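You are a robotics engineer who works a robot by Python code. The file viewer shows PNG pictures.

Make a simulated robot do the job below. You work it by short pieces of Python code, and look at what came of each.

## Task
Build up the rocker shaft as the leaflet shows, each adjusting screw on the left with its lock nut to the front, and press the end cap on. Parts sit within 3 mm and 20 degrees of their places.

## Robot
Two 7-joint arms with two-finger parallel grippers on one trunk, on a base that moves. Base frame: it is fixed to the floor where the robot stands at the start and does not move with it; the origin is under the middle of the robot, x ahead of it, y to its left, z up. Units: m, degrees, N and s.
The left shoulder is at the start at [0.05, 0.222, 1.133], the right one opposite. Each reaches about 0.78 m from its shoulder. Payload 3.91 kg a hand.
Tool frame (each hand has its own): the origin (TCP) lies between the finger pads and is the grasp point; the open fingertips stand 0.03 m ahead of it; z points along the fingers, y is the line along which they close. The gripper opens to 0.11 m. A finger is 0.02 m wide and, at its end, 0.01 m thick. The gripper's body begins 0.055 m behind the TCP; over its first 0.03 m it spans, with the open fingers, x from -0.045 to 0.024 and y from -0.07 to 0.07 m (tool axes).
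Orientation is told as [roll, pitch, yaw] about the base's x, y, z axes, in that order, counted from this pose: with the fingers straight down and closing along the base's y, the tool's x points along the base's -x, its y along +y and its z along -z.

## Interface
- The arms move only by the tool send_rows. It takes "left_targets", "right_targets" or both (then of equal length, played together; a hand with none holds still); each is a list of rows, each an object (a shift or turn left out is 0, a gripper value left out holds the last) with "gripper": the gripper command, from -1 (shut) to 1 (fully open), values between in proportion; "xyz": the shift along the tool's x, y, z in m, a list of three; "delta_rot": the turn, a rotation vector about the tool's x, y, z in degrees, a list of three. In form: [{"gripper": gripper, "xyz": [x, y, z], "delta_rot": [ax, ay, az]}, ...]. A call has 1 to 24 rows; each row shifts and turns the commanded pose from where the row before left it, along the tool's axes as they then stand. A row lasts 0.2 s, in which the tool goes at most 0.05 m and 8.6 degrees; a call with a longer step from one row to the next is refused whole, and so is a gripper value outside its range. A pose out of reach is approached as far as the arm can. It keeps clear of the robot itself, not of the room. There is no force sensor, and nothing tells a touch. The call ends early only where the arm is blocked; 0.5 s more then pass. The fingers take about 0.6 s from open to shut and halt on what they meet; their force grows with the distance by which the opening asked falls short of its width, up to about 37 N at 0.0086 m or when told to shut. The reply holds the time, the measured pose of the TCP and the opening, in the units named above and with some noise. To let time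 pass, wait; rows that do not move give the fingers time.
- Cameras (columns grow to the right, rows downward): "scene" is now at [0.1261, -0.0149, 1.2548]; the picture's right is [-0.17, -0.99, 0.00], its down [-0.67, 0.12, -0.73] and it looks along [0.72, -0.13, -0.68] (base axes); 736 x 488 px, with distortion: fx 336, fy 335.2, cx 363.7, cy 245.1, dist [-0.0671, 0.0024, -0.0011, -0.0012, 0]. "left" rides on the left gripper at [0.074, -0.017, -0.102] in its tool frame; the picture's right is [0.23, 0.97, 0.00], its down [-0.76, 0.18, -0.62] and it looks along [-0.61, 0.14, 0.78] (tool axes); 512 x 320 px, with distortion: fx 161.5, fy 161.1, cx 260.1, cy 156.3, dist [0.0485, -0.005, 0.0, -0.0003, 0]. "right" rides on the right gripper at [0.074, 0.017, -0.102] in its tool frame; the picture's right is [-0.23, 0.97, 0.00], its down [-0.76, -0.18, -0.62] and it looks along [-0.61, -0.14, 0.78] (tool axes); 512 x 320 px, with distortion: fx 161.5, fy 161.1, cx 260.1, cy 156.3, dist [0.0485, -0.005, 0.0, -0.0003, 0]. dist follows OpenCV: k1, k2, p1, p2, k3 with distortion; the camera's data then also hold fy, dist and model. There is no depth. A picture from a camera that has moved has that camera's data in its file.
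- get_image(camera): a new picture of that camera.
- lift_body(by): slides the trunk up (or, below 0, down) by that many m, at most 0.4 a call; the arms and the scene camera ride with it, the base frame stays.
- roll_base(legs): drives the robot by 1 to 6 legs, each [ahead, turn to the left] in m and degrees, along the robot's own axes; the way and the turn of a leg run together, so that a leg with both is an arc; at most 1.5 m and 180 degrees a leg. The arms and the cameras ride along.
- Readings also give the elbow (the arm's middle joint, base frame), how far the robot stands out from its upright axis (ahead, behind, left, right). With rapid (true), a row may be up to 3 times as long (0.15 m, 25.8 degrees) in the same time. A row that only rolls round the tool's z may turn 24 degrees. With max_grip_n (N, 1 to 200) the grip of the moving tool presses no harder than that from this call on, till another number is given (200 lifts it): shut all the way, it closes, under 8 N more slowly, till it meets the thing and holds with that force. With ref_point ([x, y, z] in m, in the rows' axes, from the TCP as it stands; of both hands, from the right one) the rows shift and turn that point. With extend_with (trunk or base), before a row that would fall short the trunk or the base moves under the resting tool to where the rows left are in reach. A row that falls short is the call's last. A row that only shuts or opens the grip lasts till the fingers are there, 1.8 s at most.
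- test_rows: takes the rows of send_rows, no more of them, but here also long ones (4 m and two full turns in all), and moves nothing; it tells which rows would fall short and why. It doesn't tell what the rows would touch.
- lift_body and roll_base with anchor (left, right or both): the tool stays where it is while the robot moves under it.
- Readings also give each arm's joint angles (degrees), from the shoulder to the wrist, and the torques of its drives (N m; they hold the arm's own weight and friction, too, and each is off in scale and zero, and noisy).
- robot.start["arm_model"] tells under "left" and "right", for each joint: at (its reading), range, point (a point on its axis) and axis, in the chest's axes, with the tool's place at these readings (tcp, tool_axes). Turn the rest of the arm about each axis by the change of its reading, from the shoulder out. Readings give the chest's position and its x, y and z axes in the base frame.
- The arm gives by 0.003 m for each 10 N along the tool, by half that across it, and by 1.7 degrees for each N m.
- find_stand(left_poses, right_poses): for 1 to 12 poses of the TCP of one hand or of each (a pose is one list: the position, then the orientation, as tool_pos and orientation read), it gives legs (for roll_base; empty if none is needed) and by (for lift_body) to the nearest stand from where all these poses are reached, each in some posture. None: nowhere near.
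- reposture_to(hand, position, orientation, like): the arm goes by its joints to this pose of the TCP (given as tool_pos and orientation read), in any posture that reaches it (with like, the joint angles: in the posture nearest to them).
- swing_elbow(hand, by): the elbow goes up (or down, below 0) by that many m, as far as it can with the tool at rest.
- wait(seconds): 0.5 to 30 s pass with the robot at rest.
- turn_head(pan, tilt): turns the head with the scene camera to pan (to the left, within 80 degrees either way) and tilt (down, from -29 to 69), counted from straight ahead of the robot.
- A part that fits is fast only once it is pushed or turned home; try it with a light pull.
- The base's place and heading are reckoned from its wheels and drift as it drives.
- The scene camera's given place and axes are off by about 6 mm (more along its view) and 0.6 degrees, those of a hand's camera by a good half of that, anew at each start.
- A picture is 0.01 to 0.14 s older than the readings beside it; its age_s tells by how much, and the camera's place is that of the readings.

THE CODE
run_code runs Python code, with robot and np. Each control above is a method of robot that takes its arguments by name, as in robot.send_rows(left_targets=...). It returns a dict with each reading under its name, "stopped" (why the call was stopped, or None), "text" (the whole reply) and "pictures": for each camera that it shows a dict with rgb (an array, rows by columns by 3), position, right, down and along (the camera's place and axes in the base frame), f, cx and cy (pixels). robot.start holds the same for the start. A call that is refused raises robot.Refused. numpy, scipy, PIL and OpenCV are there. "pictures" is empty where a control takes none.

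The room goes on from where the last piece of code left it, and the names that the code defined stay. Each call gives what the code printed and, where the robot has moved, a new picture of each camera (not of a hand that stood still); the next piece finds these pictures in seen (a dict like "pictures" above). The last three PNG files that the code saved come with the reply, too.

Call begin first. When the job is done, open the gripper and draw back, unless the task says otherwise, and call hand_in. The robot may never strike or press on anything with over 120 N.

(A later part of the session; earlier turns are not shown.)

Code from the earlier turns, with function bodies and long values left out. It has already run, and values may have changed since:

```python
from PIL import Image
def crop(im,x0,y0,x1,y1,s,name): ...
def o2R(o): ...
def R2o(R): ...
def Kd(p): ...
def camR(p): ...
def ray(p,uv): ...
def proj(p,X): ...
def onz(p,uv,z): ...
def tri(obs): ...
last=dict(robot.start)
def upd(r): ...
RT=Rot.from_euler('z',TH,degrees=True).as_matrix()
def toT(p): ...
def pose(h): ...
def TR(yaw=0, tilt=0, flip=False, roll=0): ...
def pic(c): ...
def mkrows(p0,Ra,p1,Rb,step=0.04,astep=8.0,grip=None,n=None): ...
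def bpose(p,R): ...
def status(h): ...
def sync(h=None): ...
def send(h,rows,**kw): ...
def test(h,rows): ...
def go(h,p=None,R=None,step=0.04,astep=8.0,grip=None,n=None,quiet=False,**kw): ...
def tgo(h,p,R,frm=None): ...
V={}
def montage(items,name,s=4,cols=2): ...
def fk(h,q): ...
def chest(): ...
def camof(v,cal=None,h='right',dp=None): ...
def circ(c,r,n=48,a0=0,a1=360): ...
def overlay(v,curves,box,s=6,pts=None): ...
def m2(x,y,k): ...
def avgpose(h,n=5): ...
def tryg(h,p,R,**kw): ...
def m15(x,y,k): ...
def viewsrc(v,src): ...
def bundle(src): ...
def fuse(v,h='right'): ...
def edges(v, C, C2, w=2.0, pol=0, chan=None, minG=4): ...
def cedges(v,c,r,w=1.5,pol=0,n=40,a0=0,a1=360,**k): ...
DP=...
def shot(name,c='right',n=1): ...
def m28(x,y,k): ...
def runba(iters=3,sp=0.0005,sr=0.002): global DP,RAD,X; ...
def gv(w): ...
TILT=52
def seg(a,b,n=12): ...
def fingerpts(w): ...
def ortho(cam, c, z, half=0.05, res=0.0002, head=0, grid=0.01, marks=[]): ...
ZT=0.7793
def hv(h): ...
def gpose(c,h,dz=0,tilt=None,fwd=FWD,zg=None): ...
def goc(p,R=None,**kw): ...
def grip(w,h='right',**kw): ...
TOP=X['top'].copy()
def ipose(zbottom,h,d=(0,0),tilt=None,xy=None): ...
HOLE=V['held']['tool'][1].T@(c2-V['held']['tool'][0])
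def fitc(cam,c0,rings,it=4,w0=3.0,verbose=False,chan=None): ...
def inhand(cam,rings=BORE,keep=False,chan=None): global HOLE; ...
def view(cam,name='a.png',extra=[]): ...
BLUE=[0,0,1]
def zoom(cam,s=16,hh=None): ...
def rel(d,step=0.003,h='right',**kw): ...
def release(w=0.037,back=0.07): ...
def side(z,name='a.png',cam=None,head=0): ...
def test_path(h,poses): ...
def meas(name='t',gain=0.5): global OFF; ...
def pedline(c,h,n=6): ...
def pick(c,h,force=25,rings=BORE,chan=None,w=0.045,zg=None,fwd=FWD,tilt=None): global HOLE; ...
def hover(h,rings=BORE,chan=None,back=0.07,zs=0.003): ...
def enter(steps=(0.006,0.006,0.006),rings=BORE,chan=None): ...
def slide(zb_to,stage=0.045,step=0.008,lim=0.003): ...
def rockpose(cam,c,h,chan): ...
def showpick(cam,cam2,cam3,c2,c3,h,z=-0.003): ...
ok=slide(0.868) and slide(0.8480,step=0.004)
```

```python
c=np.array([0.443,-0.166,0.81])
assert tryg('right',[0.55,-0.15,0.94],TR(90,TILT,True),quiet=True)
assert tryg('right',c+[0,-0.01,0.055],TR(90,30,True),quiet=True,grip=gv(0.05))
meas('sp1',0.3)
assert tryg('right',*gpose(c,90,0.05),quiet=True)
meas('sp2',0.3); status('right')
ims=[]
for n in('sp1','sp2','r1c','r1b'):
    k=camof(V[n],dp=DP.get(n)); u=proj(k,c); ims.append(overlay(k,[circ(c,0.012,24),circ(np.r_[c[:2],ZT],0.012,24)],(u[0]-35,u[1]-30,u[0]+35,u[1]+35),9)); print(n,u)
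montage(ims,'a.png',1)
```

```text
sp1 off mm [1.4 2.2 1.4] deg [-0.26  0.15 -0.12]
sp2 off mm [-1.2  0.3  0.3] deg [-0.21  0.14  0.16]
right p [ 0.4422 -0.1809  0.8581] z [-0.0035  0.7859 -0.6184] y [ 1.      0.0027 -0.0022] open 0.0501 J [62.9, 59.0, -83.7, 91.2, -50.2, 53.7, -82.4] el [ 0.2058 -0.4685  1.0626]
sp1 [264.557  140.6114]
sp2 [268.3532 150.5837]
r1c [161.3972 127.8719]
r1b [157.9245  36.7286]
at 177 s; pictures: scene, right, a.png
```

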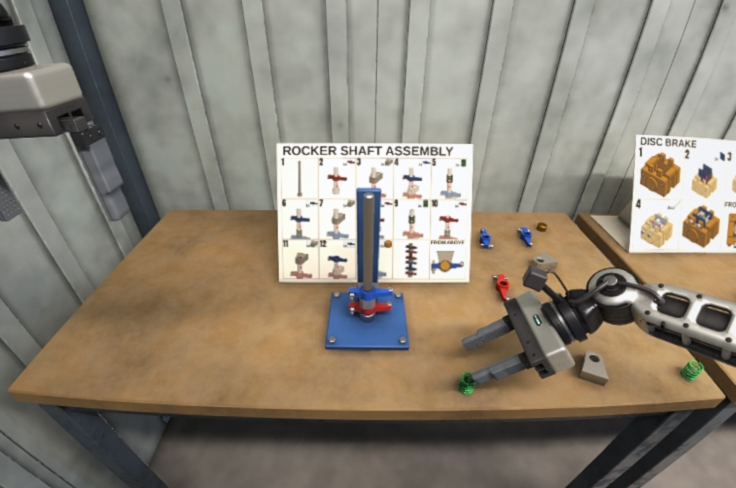

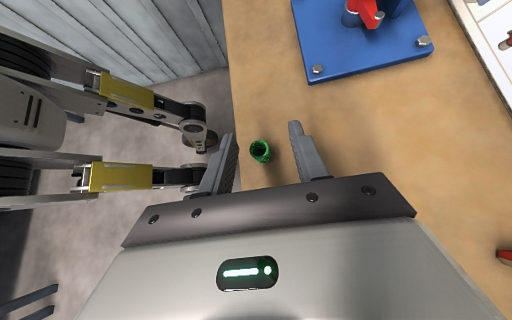

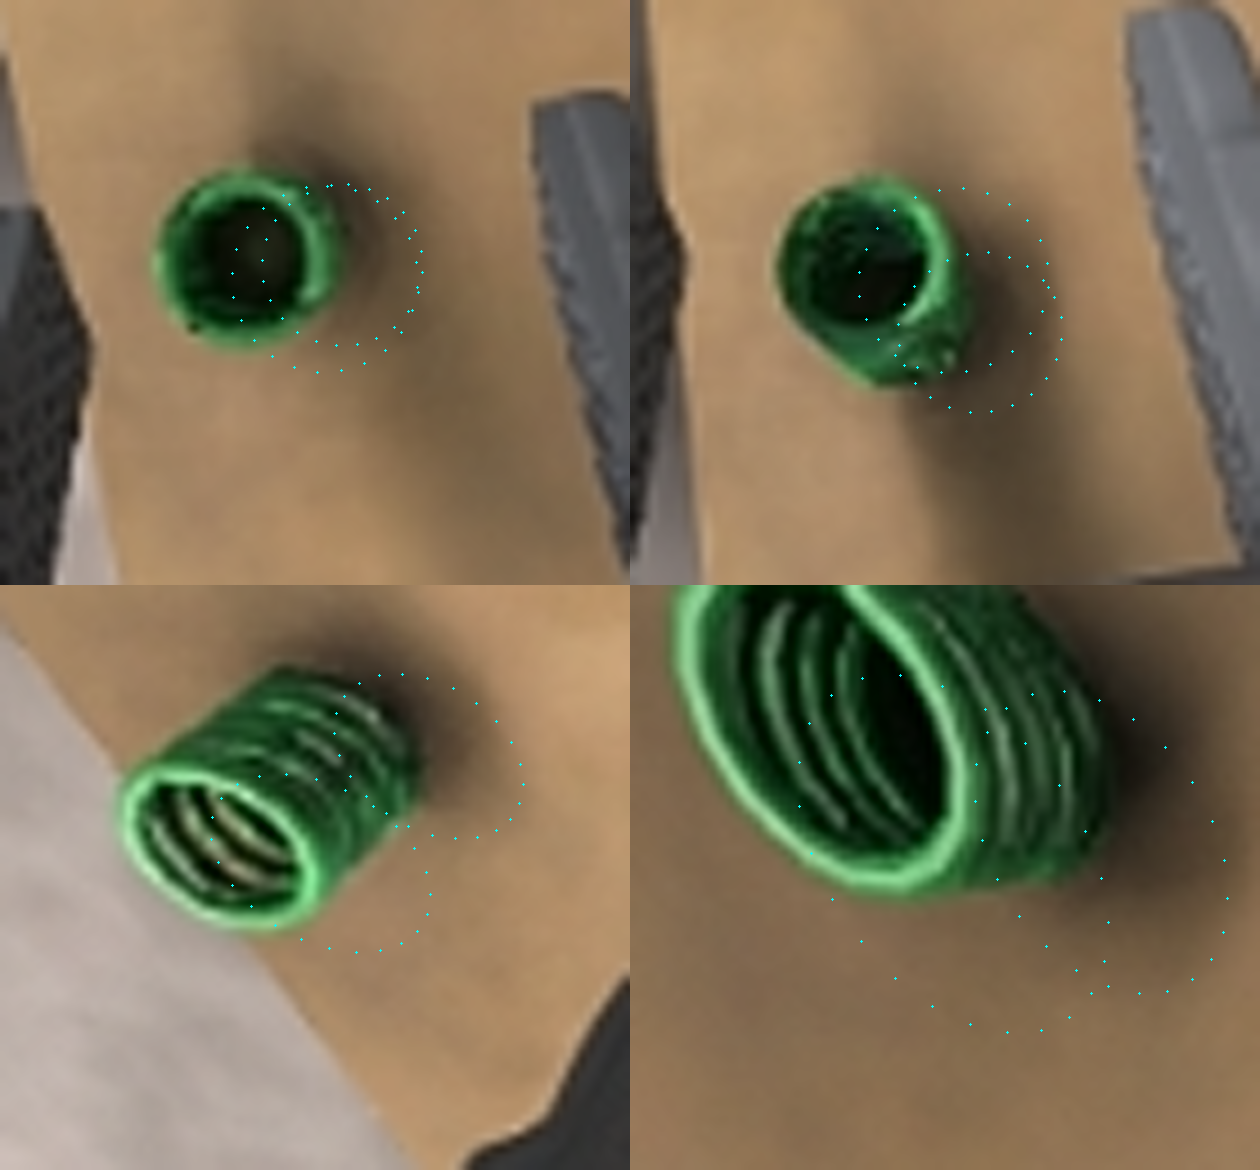

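```python
def mm(x,y,k,u): return np.array([(x-630*(k%2)+0.5)/9-0.5+int(u[0]-35),(y-585*(k//2)+0.5)/9-0.5+int(u[1]-30)])
ks=[camof(V[n],dp=DP.get(n)) for n in('sp1','sp2','r1c','r1b')]
us=[proj(k,c) for k in ks]
cs,res=tri([(ks[0],mm(243,260,0,us[0])),(ks[1],mm(866,260,1,us[1])),(ks[2],mm(224,845,2,us[2])),(ks[3],mm(824,715,3,us[3]))]);print(cs,res)
ims=[]
for k in ks:
    u=proj(k,cs); ims.append(overlay(k,[circ(cs,0.0115,24),circ(cs,0.0087,24),circ(np.r_[cs[:2],ZT+0.001],0.0115,24)],(u[0]-25,u[1]-30,u[0]+45,u[1]+35),9))
montage(ims,'a.png',1)
```

```text
[ 0.4327 -0.1615  0.8095] [array([-0.4, -0. ]), array([0.2, 0.1]), array([-0.2,  0.3]), array([0.9, 0.1])]
at 177 s; pictures: a.png
```

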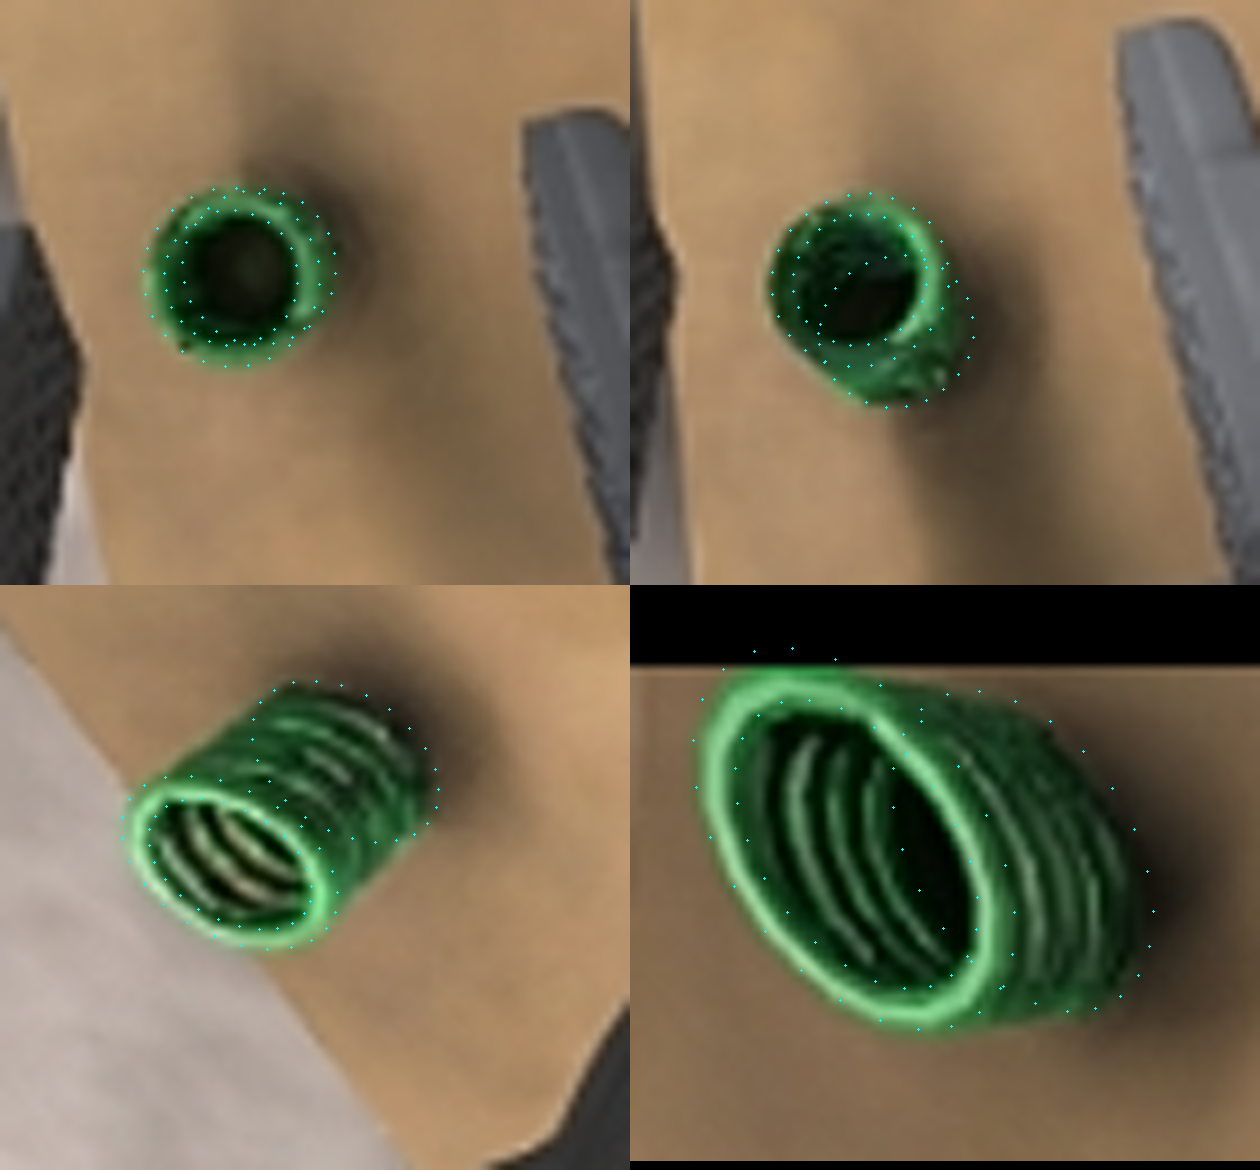

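```python
ZS=0.8095; GRN=[0.7,0.7,0]
def SPR(h): return [(0.0087,1,0,360),(0.0115,1,h-40,h+130)]
HH=ZS-ZT; h=90
cam,cam2,c2=pick(cs,h,force=18,rings=SPR(h),chan=GRN,zg=0.8105,w=0.045)
rel([0,0,0.03],0.01); cam3=meas(); c3=inhand(cam3,SPR(h),chan=GRN); status('right')
showpick(cam,cam2,cam3,c2,c3,h,0); 
sc=pic('scene');u=proj(sc,c3);Image.fromarray(overlay(sc,[],(u[0]-30,u[1]-40,u[0]+60,u[1]+40),7)).save('b.png')
```

```text
t off mm [-2.1 -0.1  0. ] deg [-0.24  0.16  0.11]
fit [ 0.4318 -0.1607  0.8095] scale 1.021 rms 0.27 n 69
t off mm [-1.7 -1.6 -0.2] deg [-0.29  0.08  0.1 ]
fit [ 0.4325 -0.1617  0.8095] scale 1.030 rms 0.31 n 60
pre off mm [-2.4 -1.1 -0.3] deg [-0.27  0.09  0.08]
fit [ 0.4321 -0.1613  0.8095] scale 1.021 rms 0.27 n 56
opening 0.0224
held off mm [-2.3 -1.2 -0.3] deg [-0.33  0.08  0.08]
fit [ 0.4313 -0.1612  0.8095] scale 1.034 rms 0.31 n 67
HOLE [ 0.01   -0.0004  0.0138]
t off mm [-2.4 -1.3  1.4] deg [-0.35  0.07  0.06]
hole [ 0.4313 -0.1613  0.8411] rel. shaft mm [-145.9 -159.  -213.5] seen shift mm [ 0.1 -0.2  0. ]
right p [ 0.4325 -0.177   0.8417] z [-0.      0.7837 -0.6211] y [1. 0. 0.] open 0.0224 J [60.8, 59.6, -83.3, 93.1, -51.3, 51.9, -82.4] el [ 0.1983 -0.4678  1.0528]
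at 185 s; pictures: scene, right, a.png, b.png
```

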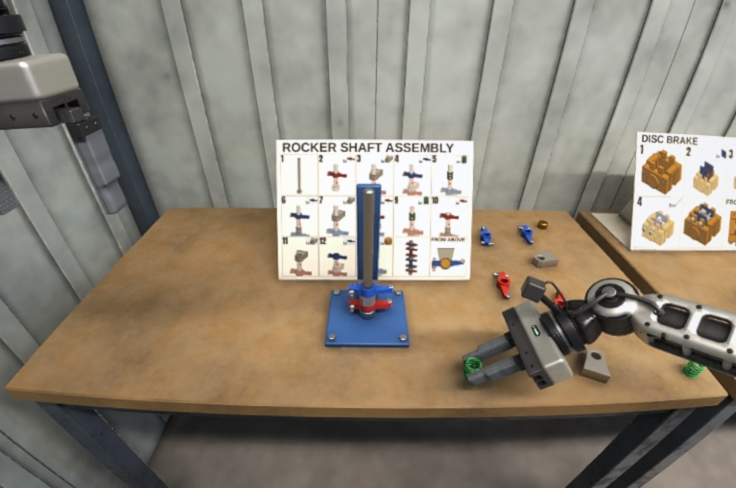

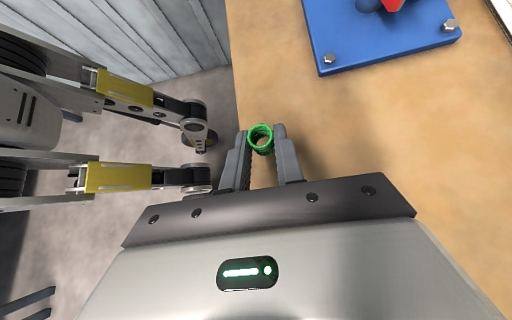

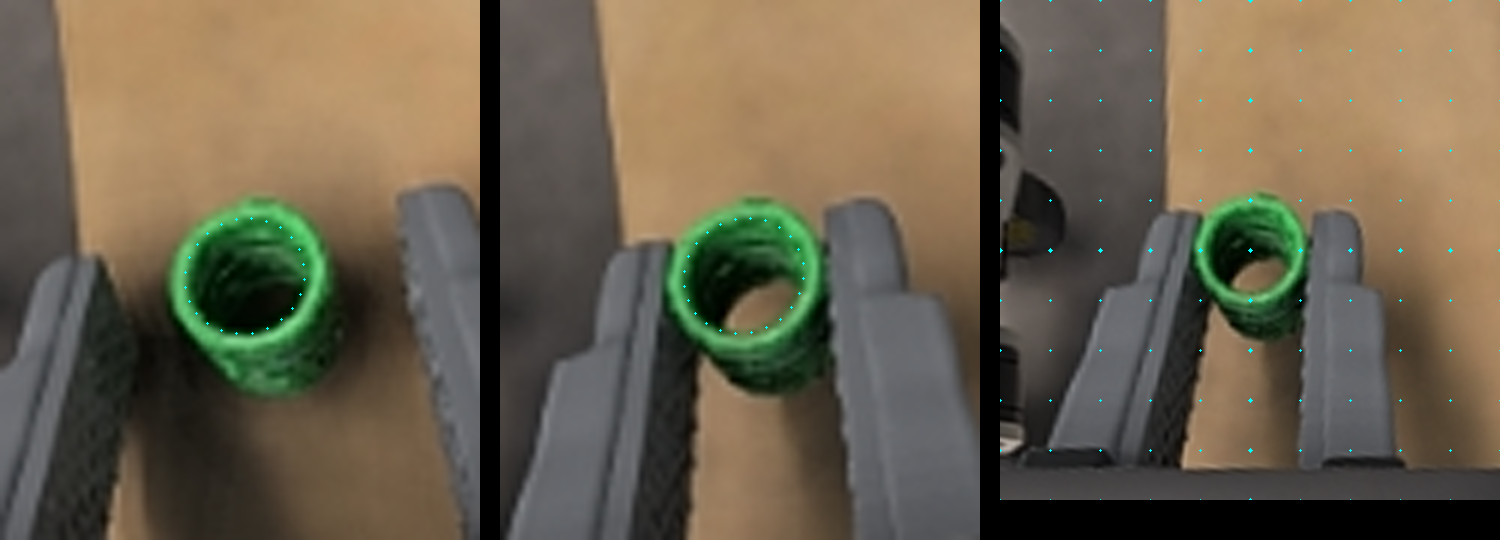

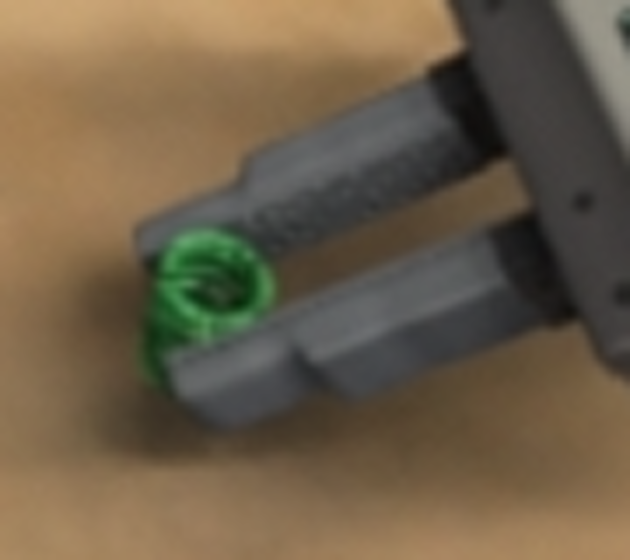

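```python
HOLE[1]=0.0
cam=hover(90,SPR(90),chan=GRN,back=0.045)
```

```text
every row is in reach
t off mm [1.2 0.6 1. ] deg [-0.34  0.08  0.03]
hole [ 0.5807 -0.0456  1.0972] rel. shaft mm [  3.5 -43.3  42.5] seen shift mm [-0.7 -0.2  0. ]
shaft seen at [ 0.6 -0.6  0. ] -> true offset [0.6 1.2 1. ]
t off mm [-2.5  0.3 -0.9] deg [-0.33  0.06  0.08]
hole [ 0.5753 -0.0018  1.0911] rel. shaft mm [-2.   0.6 36.4] seen shift mm [-0.4 -0.3  0. ]
t off mm [-1.6 -0.9 -0.6] deg [-0.34  0.13  0.08]
hole [ 0.5771 -0.0032  1.0872] rel. shaft mm [-0.1 -0.9 32.5] seen shift mm [-0.5 -0.2  0. ]
right p [ 0.5776 -0.0196  1.0885] z [-0.0017  0.7837 -0.6211] y [ 1.      0.0014 -0.0011] open 0.0224 J [92.0, 21.6, -77.4, 56.6, -53.1, 72.3, -57.6] el [ 0.3362 -0.3127  1.1483]
OFF [-1.5448 -0.4581 -0.3243] [16.15, 0.05, 5.29, 0.64, 0.54, -0.35, 0.04]
at 191 s; pictures: scene, right, a.png
```

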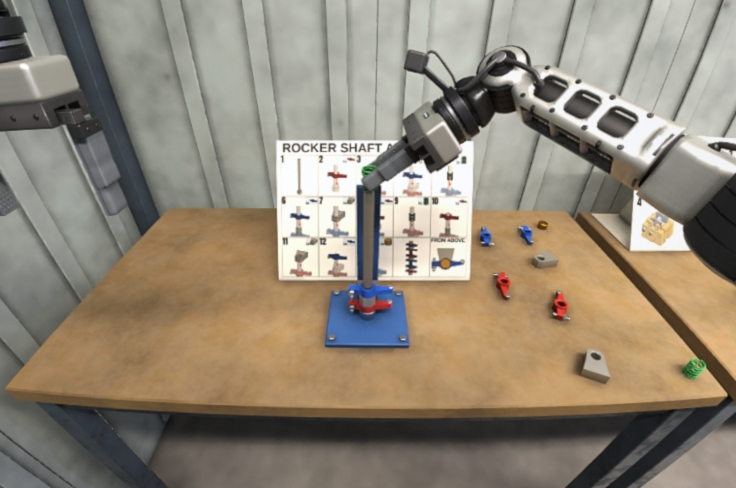

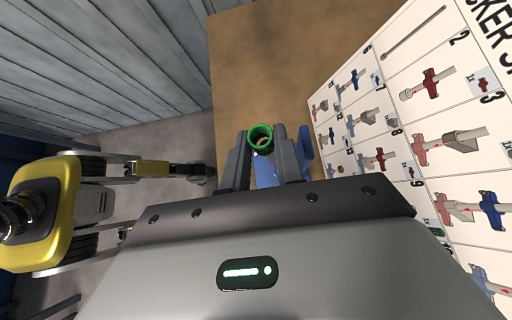

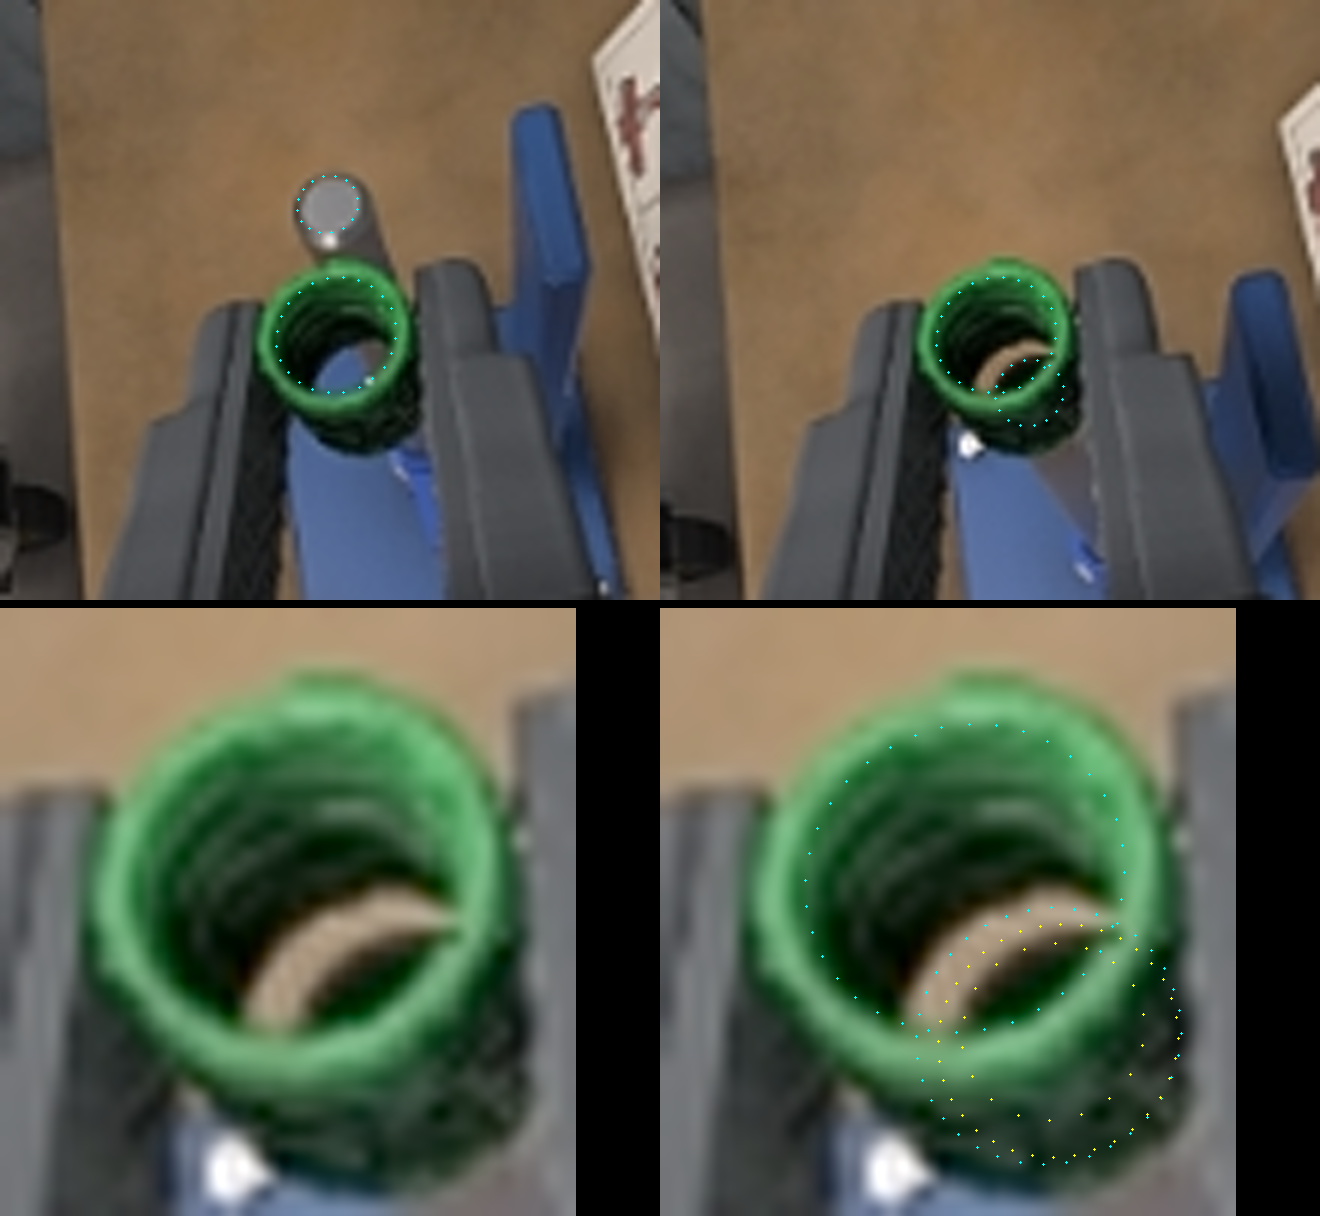

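```python
rel([0.0006,0.0002,0]); cam=enter((0.006,0.008,0.010,0.010),SPR(90),chan=GRN)
```

```text
t off mm [-2.3 -0.3  0.5] deg [-0.25  0.07  0.17]
hole [ 0.577  -0.0025  1.0823] rel. shaft mm [-0.2 -0.1 27.7] seen shift mm [-0.5 -0.2  0. ]
   tq [15.44, 0.44, 4.9, 0.57, 0.41, -0.18, 0.03] 0.0224
t off mm [-1.7 -0.4  0.3] deg [-0.32  0.08  0.1 ]
hole [ 0.5776 -0.0026  1.0742] rel. shaft mm [ 0.3 -0.2 19.5] seen shift mm [-0.5 -0.2  0. ]
   tq [16.16, 0.2, 5.28, 0.73, 0.54, -0.35, 0.05] 0.0224
t off mm [-1.2 -0.1  0.3] deg [-0.32  0.12  0.07]
hole [ 0.5781 -0.0022  1.0642] rel. shaft mm [0.9 0.1 9.5] seen shift mm [-0.4 -0.3  0. ]
   tq [16.36, 0.08, 5.42, 0.76, 0.55, -0.34, 0.04] 0.0224
t off mm [-2.6  0.2  0.6] deg [-0.3   0.09  0.12]
hole [ 0.5766 -0.0019  1.0544] rel. shaft mm [-0.6  0.4 -0.3] seen shift mm [-0.4 -0.3  0. ]
   tq [16.21, 0.29, 5.38, 0.8, 0.57, -0.33, 0.04] 0.0224
at 199 s; pictures: scene, right, a.png
```

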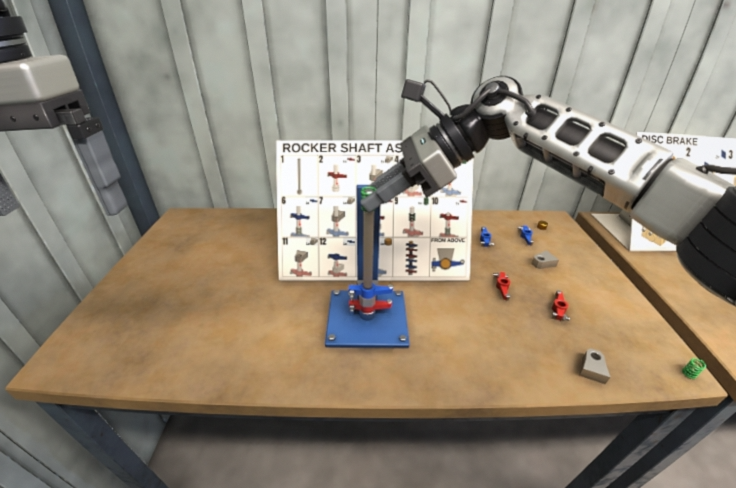

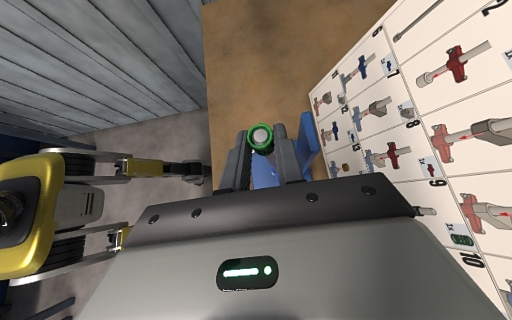

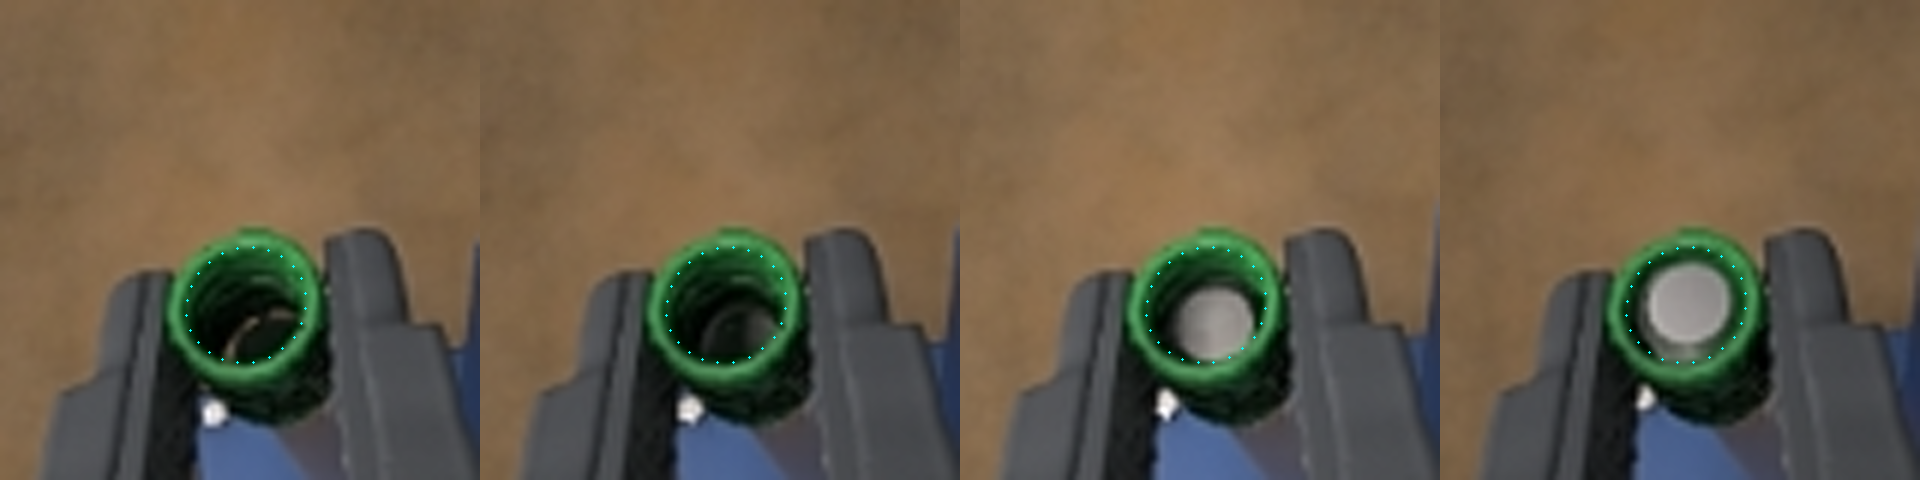

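```python
ok=slide(0.886) and slide(0.8658,step=0.004)
if ok:
    release(0.034); cam=meas('put4',0.3); side(0.88,cam=None)
    c=np.r_[TOP[:2],0.8655+HH]; u=proj(cam,c)
    Image.fromarray(overlay(cam,[circ(c,0.0115,30)],(u[0]-35,u[1]-30,u[0]+45,u[1]+55),8)).save('b.png')
status('right')
```

```text
t off mm [-1.6 -0.9 -0.6] deg [-0.32  0.03  0.09]
   zb 0.9787 tq [16.63, 0.27, 5.5, 0.88, 0.54, -0.43, 0.05] open 0.0224
t off mm [-2.5  0.1  0.3] deg [-0.31  0.09  0.07]
   zb 0.9337 tq [16.01, -0.1, 5.25, 1.32, 0.54, -0.17, 0.06] open 0.0224
t off mm [-1.7 -1.3  1.1] deg [-0.22  0.09  0.11]
   zb 0.8860 tq [15.01, 1.36, 4.54, 1.17, 0.34, 0.17, 0.05] open 0.0224
t off mm [-2.  -0.4  0.9] deg [-0.26  0.01  0.03]
   zb 0.8658 tq [14.67, 1.18, 4.24, 1.13, 0.26, 0.41, 0.02] open 0.0224
opening 0.0343
put4 off mm [-1.4 -1.8 -0.3] deg [-0.11  0.05  0.04]
right p [ 0.5787 -0.0754  0.9397] z [-0.0017  0.7869 -0.617 ] y [ 1.      0.0014 -0.0011] open 0.0343 J [76.6, 28.2, -78.7, 57.5, -53.6, 66.5, -73.3] el [ 0.3148 -0.347   1.0717]
at 211 s; pictures: scene, right, a.png, b.png
```

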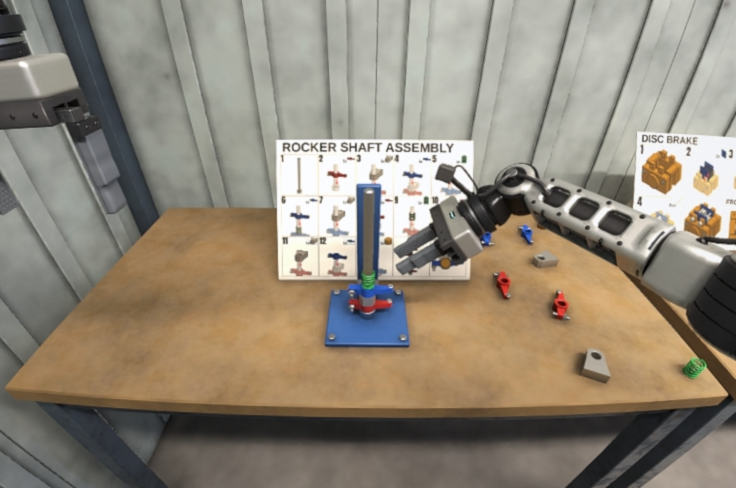

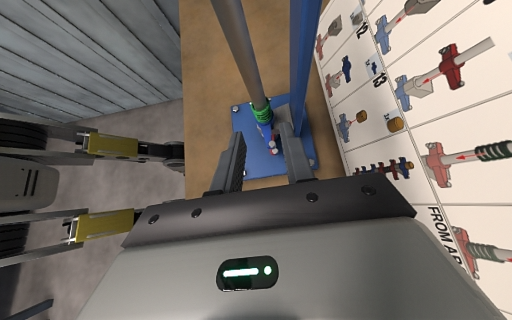

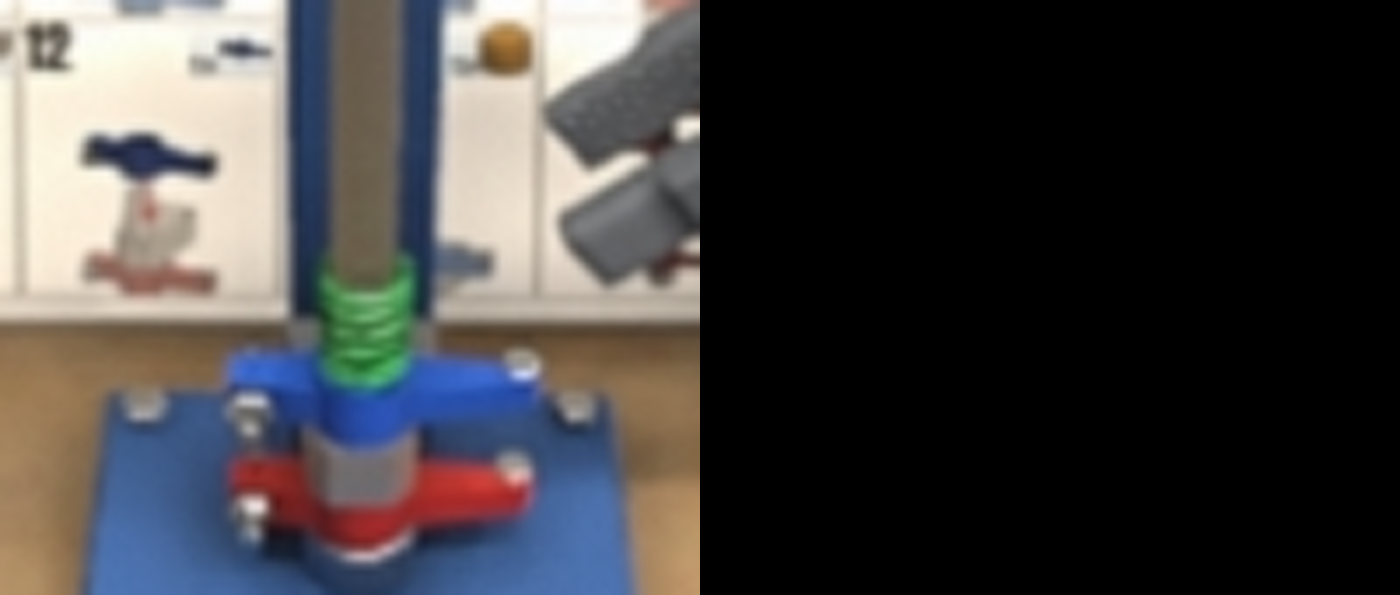

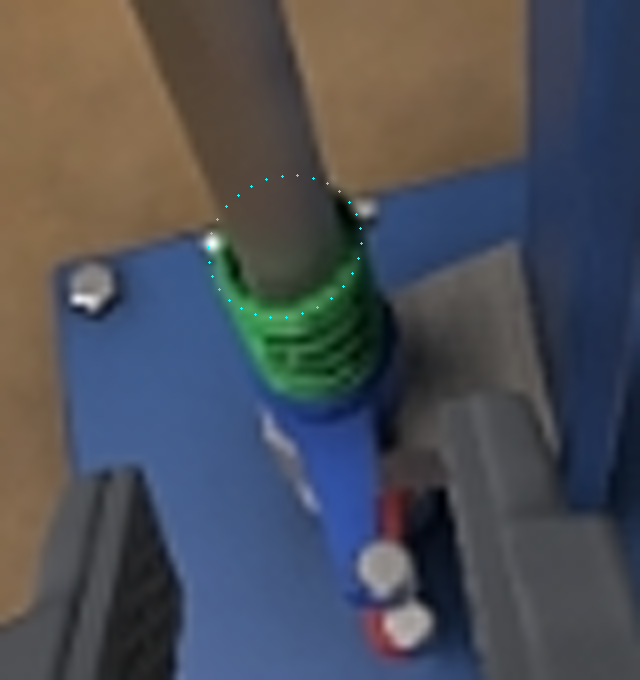

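```python
tryg('right',[0.56,-0.2,0.98],TR(80,40,True),quiet=True)
tryg('right',[0.56,-0.33,0.97],TR(10,35,True),quiet=True,grip=1)
tryg('left',[0.40,0.34,1.10],TR(-70,0)); tryg('left',[0.40,0.34,1.10],TR(-140,25))
LB=pic('left'); status('left')
marks=[seg([a,0.0,0.5],[a,0.0,1.2],15) for a in(0.1,0.15,0.2)]+[seg([0.0,0,0.78],[0.2,0,0.78],21)]
Image.fromarray(overlay(LB,marks,(60,0,460,220),3)).save('a.png')
ps=[bpose(*gpose([0.863,-0.422],-5)),bpose(*gpose([0.848,-0.308],0,tilt=35)),bpose(*gpose([0.904,-0.485],-15))]
print(robot.find_stand(right_poses=ps)['text'])
```

```text
NO left hand would fall short: row 5, 6, 7, 8, 9 (row 5: joint 6, 7 at its end (1 is at the shoulder); short by 0.004 m and 4.0 degrees; another posture of the arm reaches the last pose; with extend_with the robot looks for a place from which the rows are in reach)
NO left hand would fall short: row 5, 6, 7, 8, 9, 10, 11, 12, 13, 14, 15, 16, 17 (row 5: joint 6, 7 at its end (1 is at the shoulder); short by 0.003 m and 5.0 degrees; another posture of the arm reaches the last pose; with extend_with the robot looks for a place from which the rows are in reach)
left p [0.3989 0.2989 1.1501] z [ 0.  0. -1.] y [-0.0035  1.      0.    ] open 0.1099 J [129.2, 58.2, -101.2, 98.3, -66.1, 108.8, -137.8] el [0.1849 0.4659 1.2401]
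legs: [[0.0, -18.4], [0.2372, 0.0], [0.0, 33.4]]
by: -0.1
at 214 s; pictures: scene, right, a.png
```

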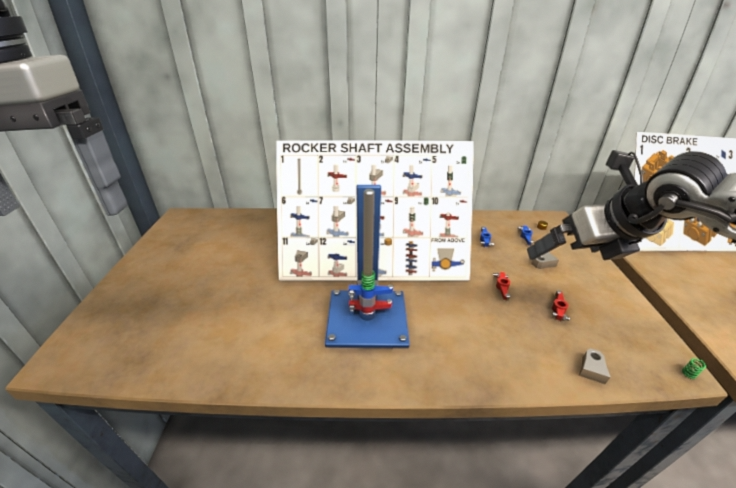

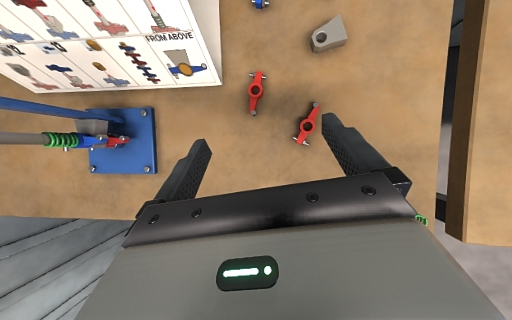

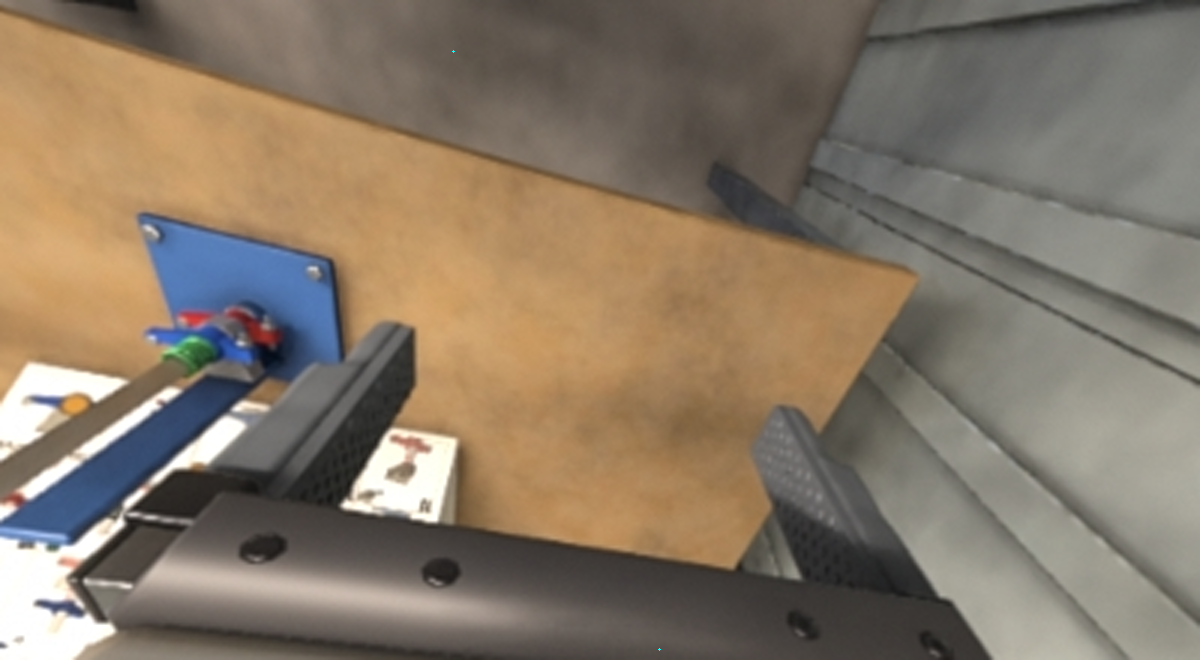

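```python
tryg('left',[0.42,0.34,1.08],TR(80,0)); tryg('left',[0.42,0.34,1.08],TR(160,0)); tryg('left',[0.42,0.34,1.08],TR(230,20))
LB=pic('left'); status('left')
marks=[seg([a,0.0,0.5],[a,0.0,1.2],29) for a in(0.1,0.15,0.2)]+[seg([0.0,0,0.78],[0.2,0,0.78],21)]
Image.fromarray(overlay(LB,marks,(60,0,460,220),3)).save('a.png')
```

```text
left at [0.4199 0.3398 1.0783] err mm [-0.1 -0.2 -1.7] deg [-0.18  0.13  0.1 ] open 0.1099
left at [0.4203 0.3387 1.0804] err mm [ 0.3 -1.3  0.4] deg [-0.09  0.03 -0.2 ] open 0.1099
left at [0.418  0.3397 1.079 ] err mm [-2.  -0.3 -1. ] deg [ 0.  -0.   0.1] open 0.1099
left p [0.418  0.3397 1.079 ] z [-0.2194 -0.2624 -0.9397] y [ 0.7672 -0.6414 -0.    ] open 0.1099 J [128.6, 59.4, -121.7, 84.5, -52.6, 100.8, 73.0] el [0.1866 0.4713 1.2302]
at 222 s; pictures: scene, left, a.png
```

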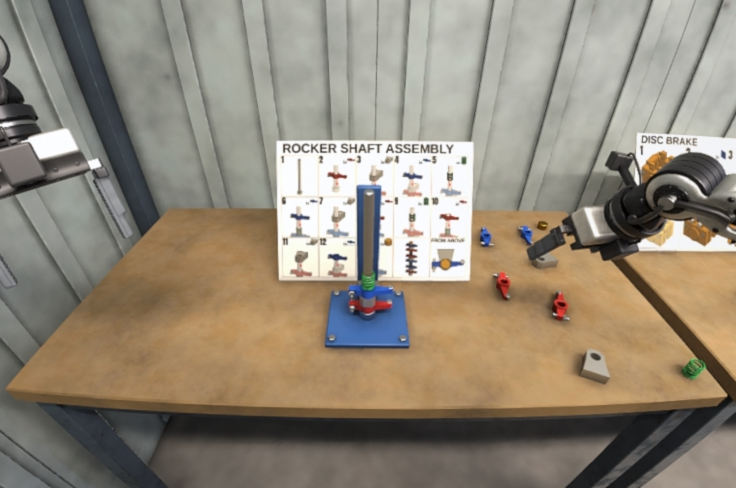

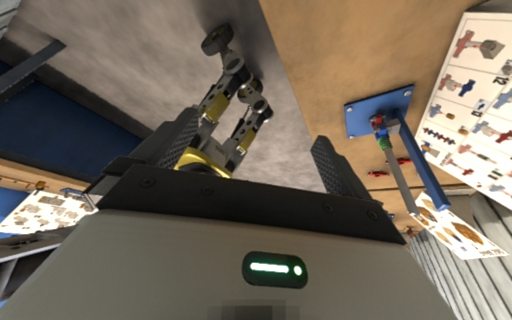

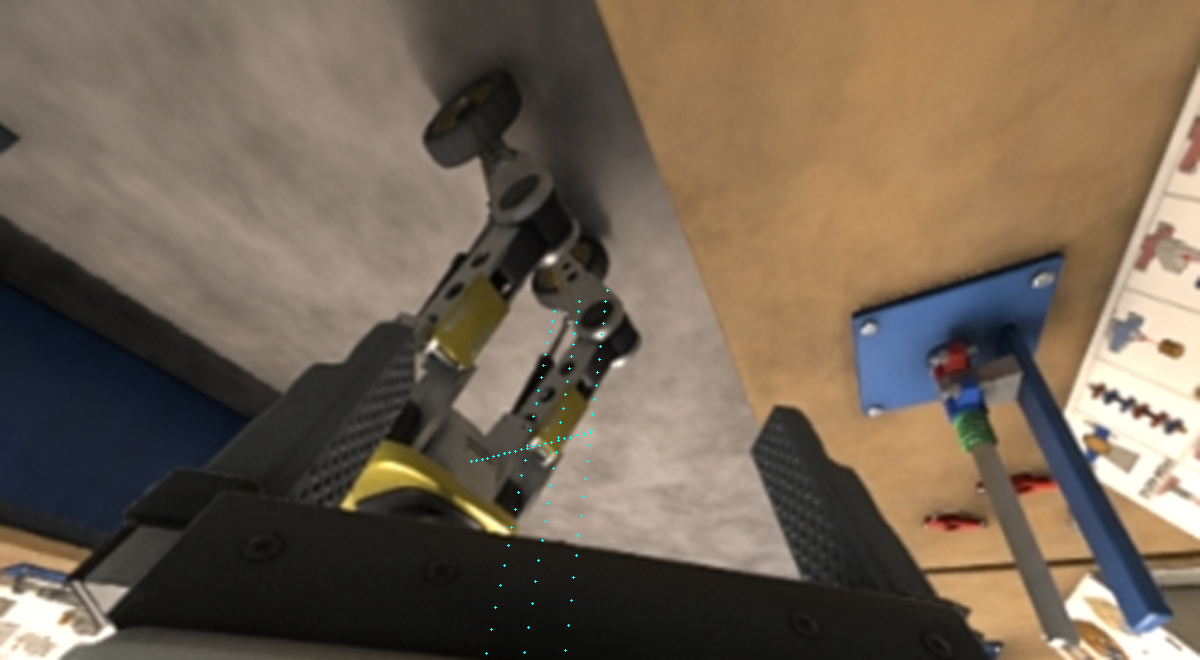

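```python
tryg('left',[0.33,0.34,1.10],TR(170,0),quiet=True)
tryg('right',[0.55,-0.40,0.96],TR(0,35,True),quiet=True)
def basemove(legs):
    x0=np.array(last['robot x, y, heading'])
    r=upd(robot.roll_base(legs=legs)); upd(robot.wait(seconds=1.0))
    x1=np.array(last['robot x, y, heading'])
    sync(); print('base',x0,'->',x1,'in bench frame',RT.T[:2,:2]@x1[:2],r['stopped'])
basemove([[0.21,0]]); OFF=np.zeros(3)
cam=meas('sv2',0.3); status('right'); status('left')
Image.fromarray(ortho(cam,[0.81,-0.40],0.796,half=0.15,res=0.0003,grid=0.03)).save('b.png')
```

```text
base [-0.0007 -0.0002 17.    ] -> [ 0.2031  0.0641 16.9   ] in bench frame [0.213 0.003] None
sv2 off mm [-1.  -0.7 -1.5] deg [ 0.   -0.01 -0.04]
right p [ 0.7639 -0.3985  0.9653] z [ 0.575  -0.001  -0.8181] y [ 0.0065 -1.      0.0057] open 0.1099 J [91.3, 70.4, -95.1, 93.6, -106.2, 54.5, 28.7] el [ 0.3826 -0.4945  1.1396]
left p [0.5399 0.3378 1.0989] z [-0.0014  0.002  -1.    ] y [-0.1702 -0.9854 -0.0017] open 0.1099 J [139.1, 76.1, -113.1, 117.4, -68.3, 106.8, 32.2] el [0.3254 0.5067 1.2019]
at 228 s; pictures: scene, right, left, b.png
```

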